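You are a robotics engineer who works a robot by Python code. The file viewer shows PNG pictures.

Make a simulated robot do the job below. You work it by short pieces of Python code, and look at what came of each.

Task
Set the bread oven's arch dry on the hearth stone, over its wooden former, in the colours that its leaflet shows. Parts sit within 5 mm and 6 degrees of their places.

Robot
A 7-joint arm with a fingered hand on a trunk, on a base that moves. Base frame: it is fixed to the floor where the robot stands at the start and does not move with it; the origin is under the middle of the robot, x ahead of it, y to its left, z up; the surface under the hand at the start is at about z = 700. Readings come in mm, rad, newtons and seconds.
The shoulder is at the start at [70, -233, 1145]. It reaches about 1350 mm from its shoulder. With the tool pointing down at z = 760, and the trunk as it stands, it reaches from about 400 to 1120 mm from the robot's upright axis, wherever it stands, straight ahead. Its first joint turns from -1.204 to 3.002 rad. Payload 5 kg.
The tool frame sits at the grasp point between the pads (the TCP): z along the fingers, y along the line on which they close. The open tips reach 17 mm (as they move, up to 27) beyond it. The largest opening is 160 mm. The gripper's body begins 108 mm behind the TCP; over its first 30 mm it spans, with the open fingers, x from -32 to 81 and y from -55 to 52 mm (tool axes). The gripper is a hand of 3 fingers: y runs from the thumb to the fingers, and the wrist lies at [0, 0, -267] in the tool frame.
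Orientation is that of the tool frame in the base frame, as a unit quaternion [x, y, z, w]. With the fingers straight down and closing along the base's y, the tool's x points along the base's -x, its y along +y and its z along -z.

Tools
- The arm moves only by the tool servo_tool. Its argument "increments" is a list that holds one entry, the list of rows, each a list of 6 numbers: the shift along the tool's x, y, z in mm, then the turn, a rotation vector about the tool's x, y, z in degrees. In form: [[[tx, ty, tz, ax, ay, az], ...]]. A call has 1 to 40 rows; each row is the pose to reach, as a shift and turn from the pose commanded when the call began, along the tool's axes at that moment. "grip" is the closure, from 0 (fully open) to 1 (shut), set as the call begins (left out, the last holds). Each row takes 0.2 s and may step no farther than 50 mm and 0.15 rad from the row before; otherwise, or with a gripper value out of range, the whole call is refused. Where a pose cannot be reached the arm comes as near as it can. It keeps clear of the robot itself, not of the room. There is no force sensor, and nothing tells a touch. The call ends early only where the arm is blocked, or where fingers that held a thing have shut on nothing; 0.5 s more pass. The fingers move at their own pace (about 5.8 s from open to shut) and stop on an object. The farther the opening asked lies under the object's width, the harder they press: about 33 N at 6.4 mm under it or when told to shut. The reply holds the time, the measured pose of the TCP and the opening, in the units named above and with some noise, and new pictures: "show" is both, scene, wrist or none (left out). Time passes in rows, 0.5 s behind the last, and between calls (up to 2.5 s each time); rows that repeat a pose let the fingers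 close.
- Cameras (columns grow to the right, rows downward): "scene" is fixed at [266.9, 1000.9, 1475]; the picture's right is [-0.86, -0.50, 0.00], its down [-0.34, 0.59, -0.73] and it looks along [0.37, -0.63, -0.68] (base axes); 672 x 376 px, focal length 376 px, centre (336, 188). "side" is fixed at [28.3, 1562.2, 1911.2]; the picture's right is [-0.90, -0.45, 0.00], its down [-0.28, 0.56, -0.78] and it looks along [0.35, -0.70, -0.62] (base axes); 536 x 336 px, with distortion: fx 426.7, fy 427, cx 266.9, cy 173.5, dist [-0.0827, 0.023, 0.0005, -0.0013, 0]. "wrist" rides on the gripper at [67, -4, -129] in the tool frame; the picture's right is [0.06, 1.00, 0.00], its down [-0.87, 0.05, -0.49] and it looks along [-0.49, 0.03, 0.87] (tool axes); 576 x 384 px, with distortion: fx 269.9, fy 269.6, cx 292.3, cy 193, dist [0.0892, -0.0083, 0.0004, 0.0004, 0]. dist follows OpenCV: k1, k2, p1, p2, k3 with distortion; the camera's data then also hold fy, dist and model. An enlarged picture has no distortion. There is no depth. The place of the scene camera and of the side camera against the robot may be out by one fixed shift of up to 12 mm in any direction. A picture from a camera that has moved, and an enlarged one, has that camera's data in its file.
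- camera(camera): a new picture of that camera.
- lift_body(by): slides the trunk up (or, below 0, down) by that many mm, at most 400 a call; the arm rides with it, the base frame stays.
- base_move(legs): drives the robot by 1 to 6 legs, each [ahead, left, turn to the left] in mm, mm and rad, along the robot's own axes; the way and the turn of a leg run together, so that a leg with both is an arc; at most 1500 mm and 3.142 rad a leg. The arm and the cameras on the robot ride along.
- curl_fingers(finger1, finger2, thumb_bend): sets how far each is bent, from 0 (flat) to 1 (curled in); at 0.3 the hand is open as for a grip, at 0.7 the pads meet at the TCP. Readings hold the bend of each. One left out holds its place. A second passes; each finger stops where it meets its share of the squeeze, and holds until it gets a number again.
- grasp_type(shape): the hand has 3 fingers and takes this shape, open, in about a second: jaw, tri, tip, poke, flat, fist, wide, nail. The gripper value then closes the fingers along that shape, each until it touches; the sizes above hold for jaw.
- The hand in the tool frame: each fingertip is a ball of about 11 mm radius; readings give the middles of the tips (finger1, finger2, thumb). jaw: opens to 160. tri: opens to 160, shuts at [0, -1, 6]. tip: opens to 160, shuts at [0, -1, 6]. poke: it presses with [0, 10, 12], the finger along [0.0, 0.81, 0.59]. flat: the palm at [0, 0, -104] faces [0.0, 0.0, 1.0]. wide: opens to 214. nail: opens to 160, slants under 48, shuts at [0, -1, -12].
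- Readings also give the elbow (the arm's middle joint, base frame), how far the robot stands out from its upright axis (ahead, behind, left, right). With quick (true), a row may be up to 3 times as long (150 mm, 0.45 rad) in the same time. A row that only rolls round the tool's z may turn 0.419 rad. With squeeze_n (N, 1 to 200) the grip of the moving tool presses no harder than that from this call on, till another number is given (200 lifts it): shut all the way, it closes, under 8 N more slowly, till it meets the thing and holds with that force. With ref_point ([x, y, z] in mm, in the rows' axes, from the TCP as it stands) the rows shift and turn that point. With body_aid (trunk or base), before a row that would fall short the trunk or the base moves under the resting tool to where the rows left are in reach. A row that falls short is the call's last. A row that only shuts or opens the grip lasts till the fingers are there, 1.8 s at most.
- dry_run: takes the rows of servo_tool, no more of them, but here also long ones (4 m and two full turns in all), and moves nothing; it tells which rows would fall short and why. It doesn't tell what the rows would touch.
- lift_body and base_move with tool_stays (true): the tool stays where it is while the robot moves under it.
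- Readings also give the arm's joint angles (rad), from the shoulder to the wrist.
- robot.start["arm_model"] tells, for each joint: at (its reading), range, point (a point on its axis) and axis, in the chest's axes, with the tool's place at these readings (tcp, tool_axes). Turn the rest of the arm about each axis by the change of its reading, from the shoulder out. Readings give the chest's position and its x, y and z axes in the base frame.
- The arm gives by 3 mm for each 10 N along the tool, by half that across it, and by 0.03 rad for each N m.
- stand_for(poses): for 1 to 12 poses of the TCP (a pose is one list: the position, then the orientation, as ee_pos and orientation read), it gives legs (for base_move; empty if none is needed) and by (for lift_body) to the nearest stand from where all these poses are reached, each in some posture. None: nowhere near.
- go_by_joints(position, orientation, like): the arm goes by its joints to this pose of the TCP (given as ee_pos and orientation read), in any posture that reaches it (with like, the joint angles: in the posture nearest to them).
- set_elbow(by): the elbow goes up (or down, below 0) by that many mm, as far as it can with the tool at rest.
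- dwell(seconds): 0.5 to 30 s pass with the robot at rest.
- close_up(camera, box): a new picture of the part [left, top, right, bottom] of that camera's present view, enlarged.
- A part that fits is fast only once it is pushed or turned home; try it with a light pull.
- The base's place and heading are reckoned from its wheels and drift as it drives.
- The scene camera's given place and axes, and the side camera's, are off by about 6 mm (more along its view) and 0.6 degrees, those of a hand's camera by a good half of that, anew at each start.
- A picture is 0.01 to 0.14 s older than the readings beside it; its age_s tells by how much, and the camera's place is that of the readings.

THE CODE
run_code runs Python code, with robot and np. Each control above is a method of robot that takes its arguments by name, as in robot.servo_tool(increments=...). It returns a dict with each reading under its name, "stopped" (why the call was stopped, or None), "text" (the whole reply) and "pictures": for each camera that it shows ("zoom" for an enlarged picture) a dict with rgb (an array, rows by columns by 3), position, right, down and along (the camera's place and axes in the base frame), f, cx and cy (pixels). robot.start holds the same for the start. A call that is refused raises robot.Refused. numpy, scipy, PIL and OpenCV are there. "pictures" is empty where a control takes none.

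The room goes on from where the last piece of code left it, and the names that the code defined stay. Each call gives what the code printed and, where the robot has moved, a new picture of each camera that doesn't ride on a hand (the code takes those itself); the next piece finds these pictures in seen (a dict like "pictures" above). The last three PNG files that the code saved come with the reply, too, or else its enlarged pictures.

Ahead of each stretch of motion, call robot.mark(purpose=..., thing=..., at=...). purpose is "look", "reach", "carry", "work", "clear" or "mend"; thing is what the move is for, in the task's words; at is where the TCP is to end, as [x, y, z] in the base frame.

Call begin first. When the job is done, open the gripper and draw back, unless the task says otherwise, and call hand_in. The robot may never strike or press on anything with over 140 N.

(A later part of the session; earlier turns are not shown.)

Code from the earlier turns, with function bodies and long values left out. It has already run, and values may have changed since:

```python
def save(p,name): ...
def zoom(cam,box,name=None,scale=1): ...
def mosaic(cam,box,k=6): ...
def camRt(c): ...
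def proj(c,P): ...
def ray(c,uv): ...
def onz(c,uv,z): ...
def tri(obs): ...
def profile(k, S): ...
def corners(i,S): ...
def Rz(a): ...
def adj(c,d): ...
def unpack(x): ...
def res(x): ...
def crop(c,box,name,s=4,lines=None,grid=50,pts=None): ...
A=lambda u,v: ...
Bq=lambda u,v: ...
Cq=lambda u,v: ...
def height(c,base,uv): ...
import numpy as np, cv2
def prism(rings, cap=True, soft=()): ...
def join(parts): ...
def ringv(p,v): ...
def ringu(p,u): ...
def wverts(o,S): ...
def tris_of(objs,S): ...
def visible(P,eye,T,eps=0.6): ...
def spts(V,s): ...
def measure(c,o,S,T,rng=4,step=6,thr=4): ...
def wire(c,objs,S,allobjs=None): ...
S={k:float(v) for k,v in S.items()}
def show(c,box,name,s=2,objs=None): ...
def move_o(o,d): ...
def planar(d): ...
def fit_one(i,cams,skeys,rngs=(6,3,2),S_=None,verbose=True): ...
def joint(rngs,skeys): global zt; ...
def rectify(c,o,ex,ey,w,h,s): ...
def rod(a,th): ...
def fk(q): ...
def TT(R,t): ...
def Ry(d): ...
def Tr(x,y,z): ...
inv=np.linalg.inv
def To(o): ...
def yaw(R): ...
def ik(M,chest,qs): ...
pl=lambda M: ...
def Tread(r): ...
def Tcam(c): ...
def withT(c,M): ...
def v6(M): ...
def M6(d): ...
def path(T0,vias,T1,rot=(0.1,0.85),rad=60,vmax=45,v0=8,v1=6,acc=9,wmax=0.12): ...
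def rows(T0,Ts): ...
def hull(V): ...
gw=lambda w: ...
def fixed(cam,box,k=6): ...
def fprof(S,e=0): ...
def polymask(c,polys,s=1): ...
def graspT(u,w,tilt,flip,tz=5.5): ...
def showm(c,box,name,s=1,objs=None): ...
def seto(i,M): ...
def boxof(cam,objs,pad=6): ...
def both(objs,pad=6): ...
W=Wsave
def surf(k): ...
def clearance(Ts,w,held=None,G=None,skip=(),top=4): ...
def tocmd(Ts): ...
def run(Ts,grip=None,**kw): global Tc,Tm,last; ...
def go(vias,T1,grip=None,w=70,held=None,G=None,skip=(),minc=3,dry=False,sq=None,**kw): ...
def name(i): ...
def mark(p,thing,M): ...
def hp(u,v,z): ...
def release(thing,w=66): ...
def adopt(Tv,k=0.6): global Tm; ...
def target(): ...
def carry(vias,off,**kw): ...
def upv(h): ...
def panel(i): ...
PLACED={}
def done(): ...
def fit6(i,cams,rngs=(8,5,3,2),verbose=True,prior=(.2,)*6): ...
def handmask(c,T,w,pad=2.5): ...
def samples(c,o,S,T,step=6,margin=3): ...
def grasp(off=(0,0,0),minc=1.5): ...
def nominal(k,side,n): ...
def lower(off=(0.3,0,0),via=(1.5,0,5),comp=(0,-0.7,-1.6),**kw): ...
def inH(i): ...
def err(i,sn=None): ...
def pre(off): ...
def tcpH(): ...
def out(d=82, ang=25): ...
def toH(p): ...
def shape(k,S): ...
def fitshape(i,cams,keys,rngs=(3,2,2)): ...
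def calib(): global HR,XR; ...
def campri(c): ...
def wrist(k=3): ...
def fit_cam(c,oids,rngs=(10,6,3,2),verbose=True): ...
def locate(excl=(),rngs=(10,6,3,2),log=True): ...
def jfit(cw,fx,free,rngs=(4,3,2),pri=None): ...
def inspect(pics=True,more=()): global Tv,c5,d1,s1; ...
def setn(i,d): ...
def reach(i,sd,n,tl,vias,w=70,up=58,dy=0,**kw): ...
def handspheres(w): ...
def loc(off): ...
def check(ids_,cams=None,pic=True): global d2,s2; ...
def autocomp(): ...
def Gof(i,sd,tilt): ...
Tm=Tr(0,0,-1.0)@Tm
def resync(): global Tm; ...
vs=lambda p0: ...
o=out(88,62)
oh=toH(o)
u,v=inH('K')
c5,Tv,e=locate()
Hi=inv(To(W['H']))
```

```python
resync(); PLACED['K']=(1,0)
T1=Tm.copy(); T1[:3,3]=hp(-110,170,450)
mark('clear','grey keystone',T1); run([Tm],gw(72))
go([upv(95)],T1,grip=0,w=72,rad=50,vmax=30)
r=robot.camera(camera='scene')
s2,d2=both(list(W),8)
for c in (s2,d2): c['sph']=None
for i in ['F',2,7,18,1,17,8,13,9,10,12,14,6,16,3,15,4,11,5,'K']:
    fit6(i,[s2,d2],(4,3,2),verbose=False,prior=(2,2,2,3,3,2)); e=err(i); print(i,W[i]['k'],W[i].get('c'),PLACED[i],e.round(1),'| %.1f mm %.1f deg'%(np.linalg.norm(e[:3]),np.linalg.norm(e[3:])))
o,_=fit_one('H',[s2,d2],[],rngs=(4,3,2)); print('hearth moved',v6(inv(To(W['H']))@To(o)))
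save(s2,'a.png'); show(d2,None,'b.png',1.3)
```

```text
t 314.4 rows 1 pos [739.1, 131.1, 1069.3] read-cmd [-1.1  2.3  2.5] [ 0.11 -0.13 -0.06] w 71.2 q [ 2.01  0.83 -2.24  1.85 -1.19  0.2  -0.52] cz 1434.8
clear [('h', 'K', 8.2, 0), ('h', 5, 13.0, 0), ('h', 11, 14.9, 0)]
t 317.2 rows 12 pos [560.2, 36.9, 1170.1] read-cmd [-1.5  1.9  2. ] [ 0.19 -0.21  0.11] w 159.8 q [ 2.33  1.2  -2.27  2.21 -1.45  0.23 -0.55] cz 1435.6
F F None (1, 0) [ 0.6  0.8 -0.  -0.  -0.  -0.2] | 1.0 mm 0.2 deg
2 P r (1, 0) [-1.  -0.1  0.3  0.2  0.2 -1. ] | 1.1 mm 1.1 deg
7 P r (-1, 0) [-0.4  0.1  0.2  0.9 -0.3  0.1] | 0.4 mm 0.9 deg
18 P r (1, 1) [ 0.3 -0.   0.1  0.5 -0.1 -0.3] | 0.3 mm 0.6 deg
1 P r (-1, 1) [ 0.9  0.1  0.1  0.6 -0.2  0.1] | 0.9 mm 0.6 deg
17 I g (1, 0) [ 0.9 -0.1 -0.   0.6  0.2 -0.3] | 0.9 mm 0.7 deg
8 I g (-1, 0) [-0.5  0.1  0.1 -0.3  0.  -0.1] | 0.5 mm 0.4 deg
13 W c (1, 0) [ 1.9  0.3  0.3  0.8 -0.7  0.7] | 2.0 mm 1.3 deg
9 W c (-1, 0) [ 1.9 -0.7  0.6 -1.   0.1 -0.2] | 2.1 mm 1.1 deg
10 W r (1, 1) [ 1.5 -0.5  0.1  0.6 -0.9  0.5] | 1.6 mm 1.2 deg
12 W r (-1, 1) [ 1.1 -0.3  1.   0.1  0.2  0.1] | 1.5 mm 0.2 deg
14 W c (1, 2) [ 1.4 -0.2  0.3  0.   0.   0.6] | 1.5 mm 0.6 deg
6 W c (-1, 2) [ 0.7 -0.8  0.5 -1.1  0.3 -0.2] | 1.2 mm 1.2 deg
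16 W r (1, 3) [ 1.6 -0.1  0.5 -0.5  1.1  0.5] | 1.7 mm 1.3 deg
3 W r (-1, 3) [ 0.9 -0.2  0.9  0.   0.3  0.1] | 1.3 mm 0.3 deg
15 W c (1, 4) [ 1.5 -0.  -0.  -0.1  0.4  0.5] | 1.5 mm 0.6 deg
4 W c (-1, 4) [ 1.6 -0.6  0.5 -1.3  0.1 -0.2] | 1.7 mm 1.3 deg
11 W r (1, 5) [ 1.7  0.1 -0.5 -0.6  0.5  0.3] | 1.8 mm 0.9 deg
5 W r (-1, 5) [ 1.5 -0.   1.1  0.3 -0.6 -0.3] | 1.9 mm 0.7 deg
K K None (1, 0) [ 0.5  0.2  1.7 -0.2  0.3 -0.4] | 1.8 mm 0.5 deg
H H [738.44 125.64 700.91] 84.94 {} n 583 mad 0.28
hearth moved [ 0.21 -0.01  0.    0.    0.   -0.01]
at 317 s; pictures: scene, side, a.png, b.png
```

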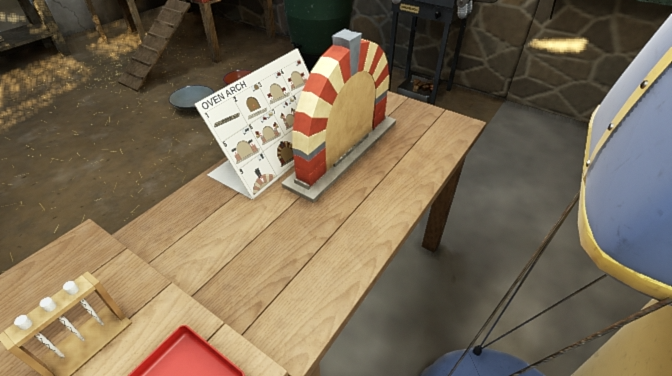

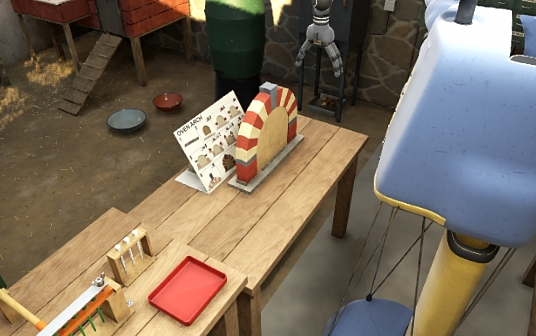

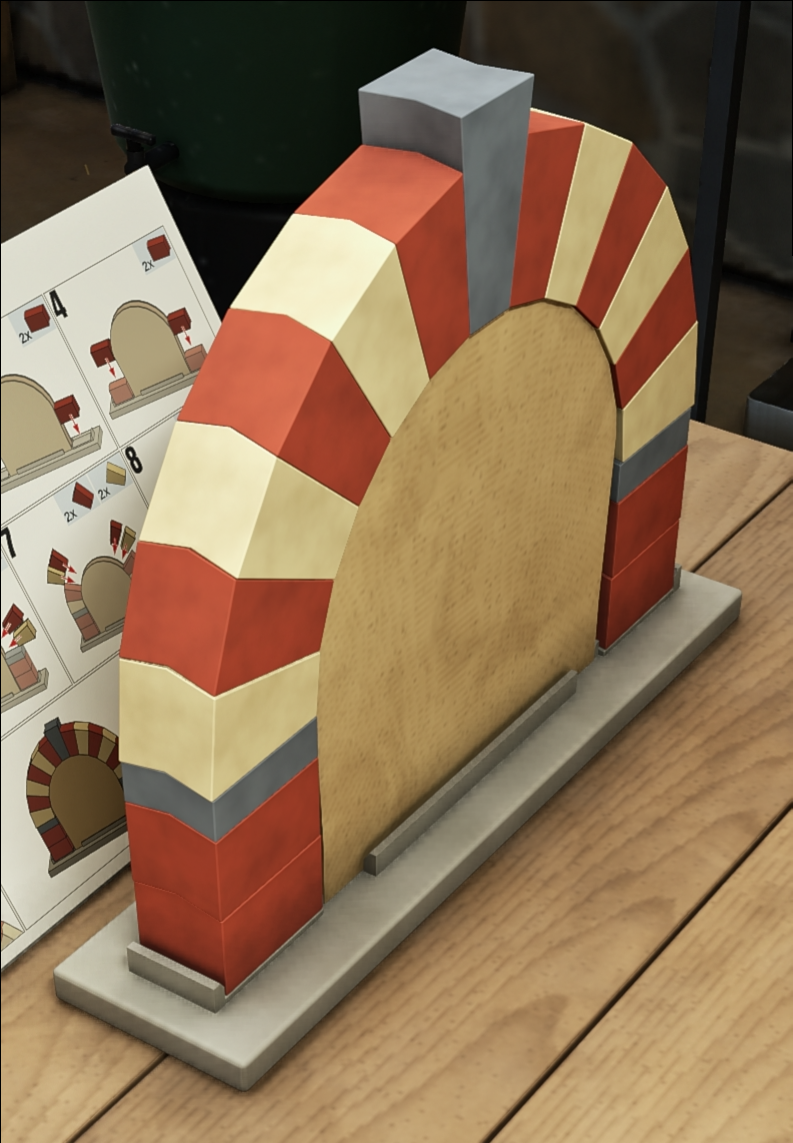

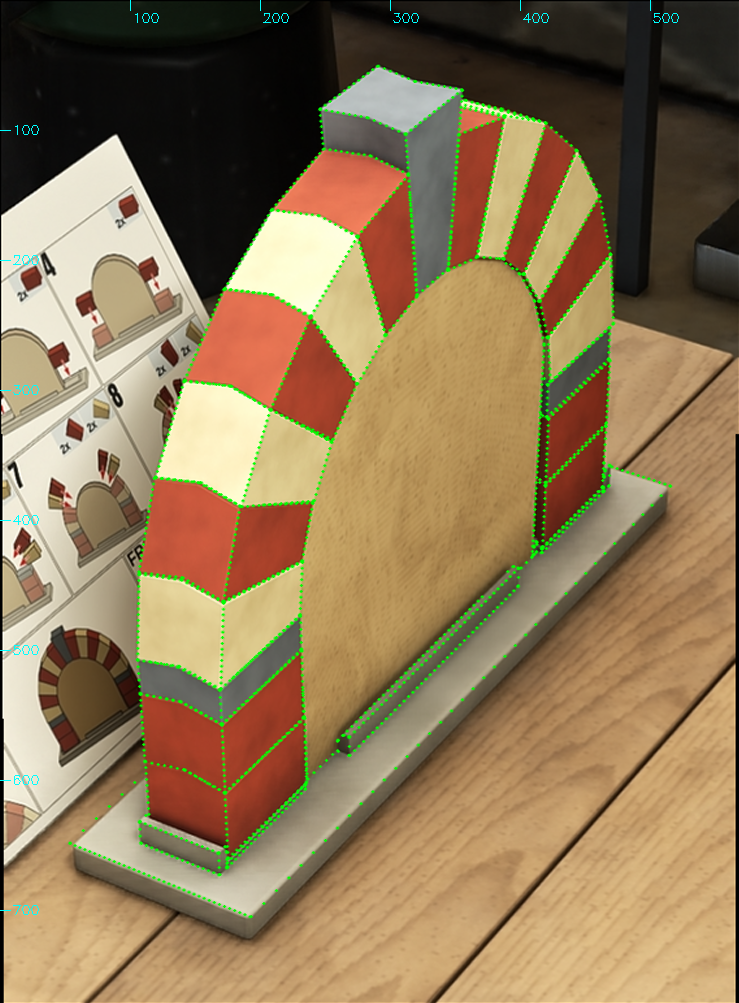

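Request:
hand_in()

```text
Handed in.
```

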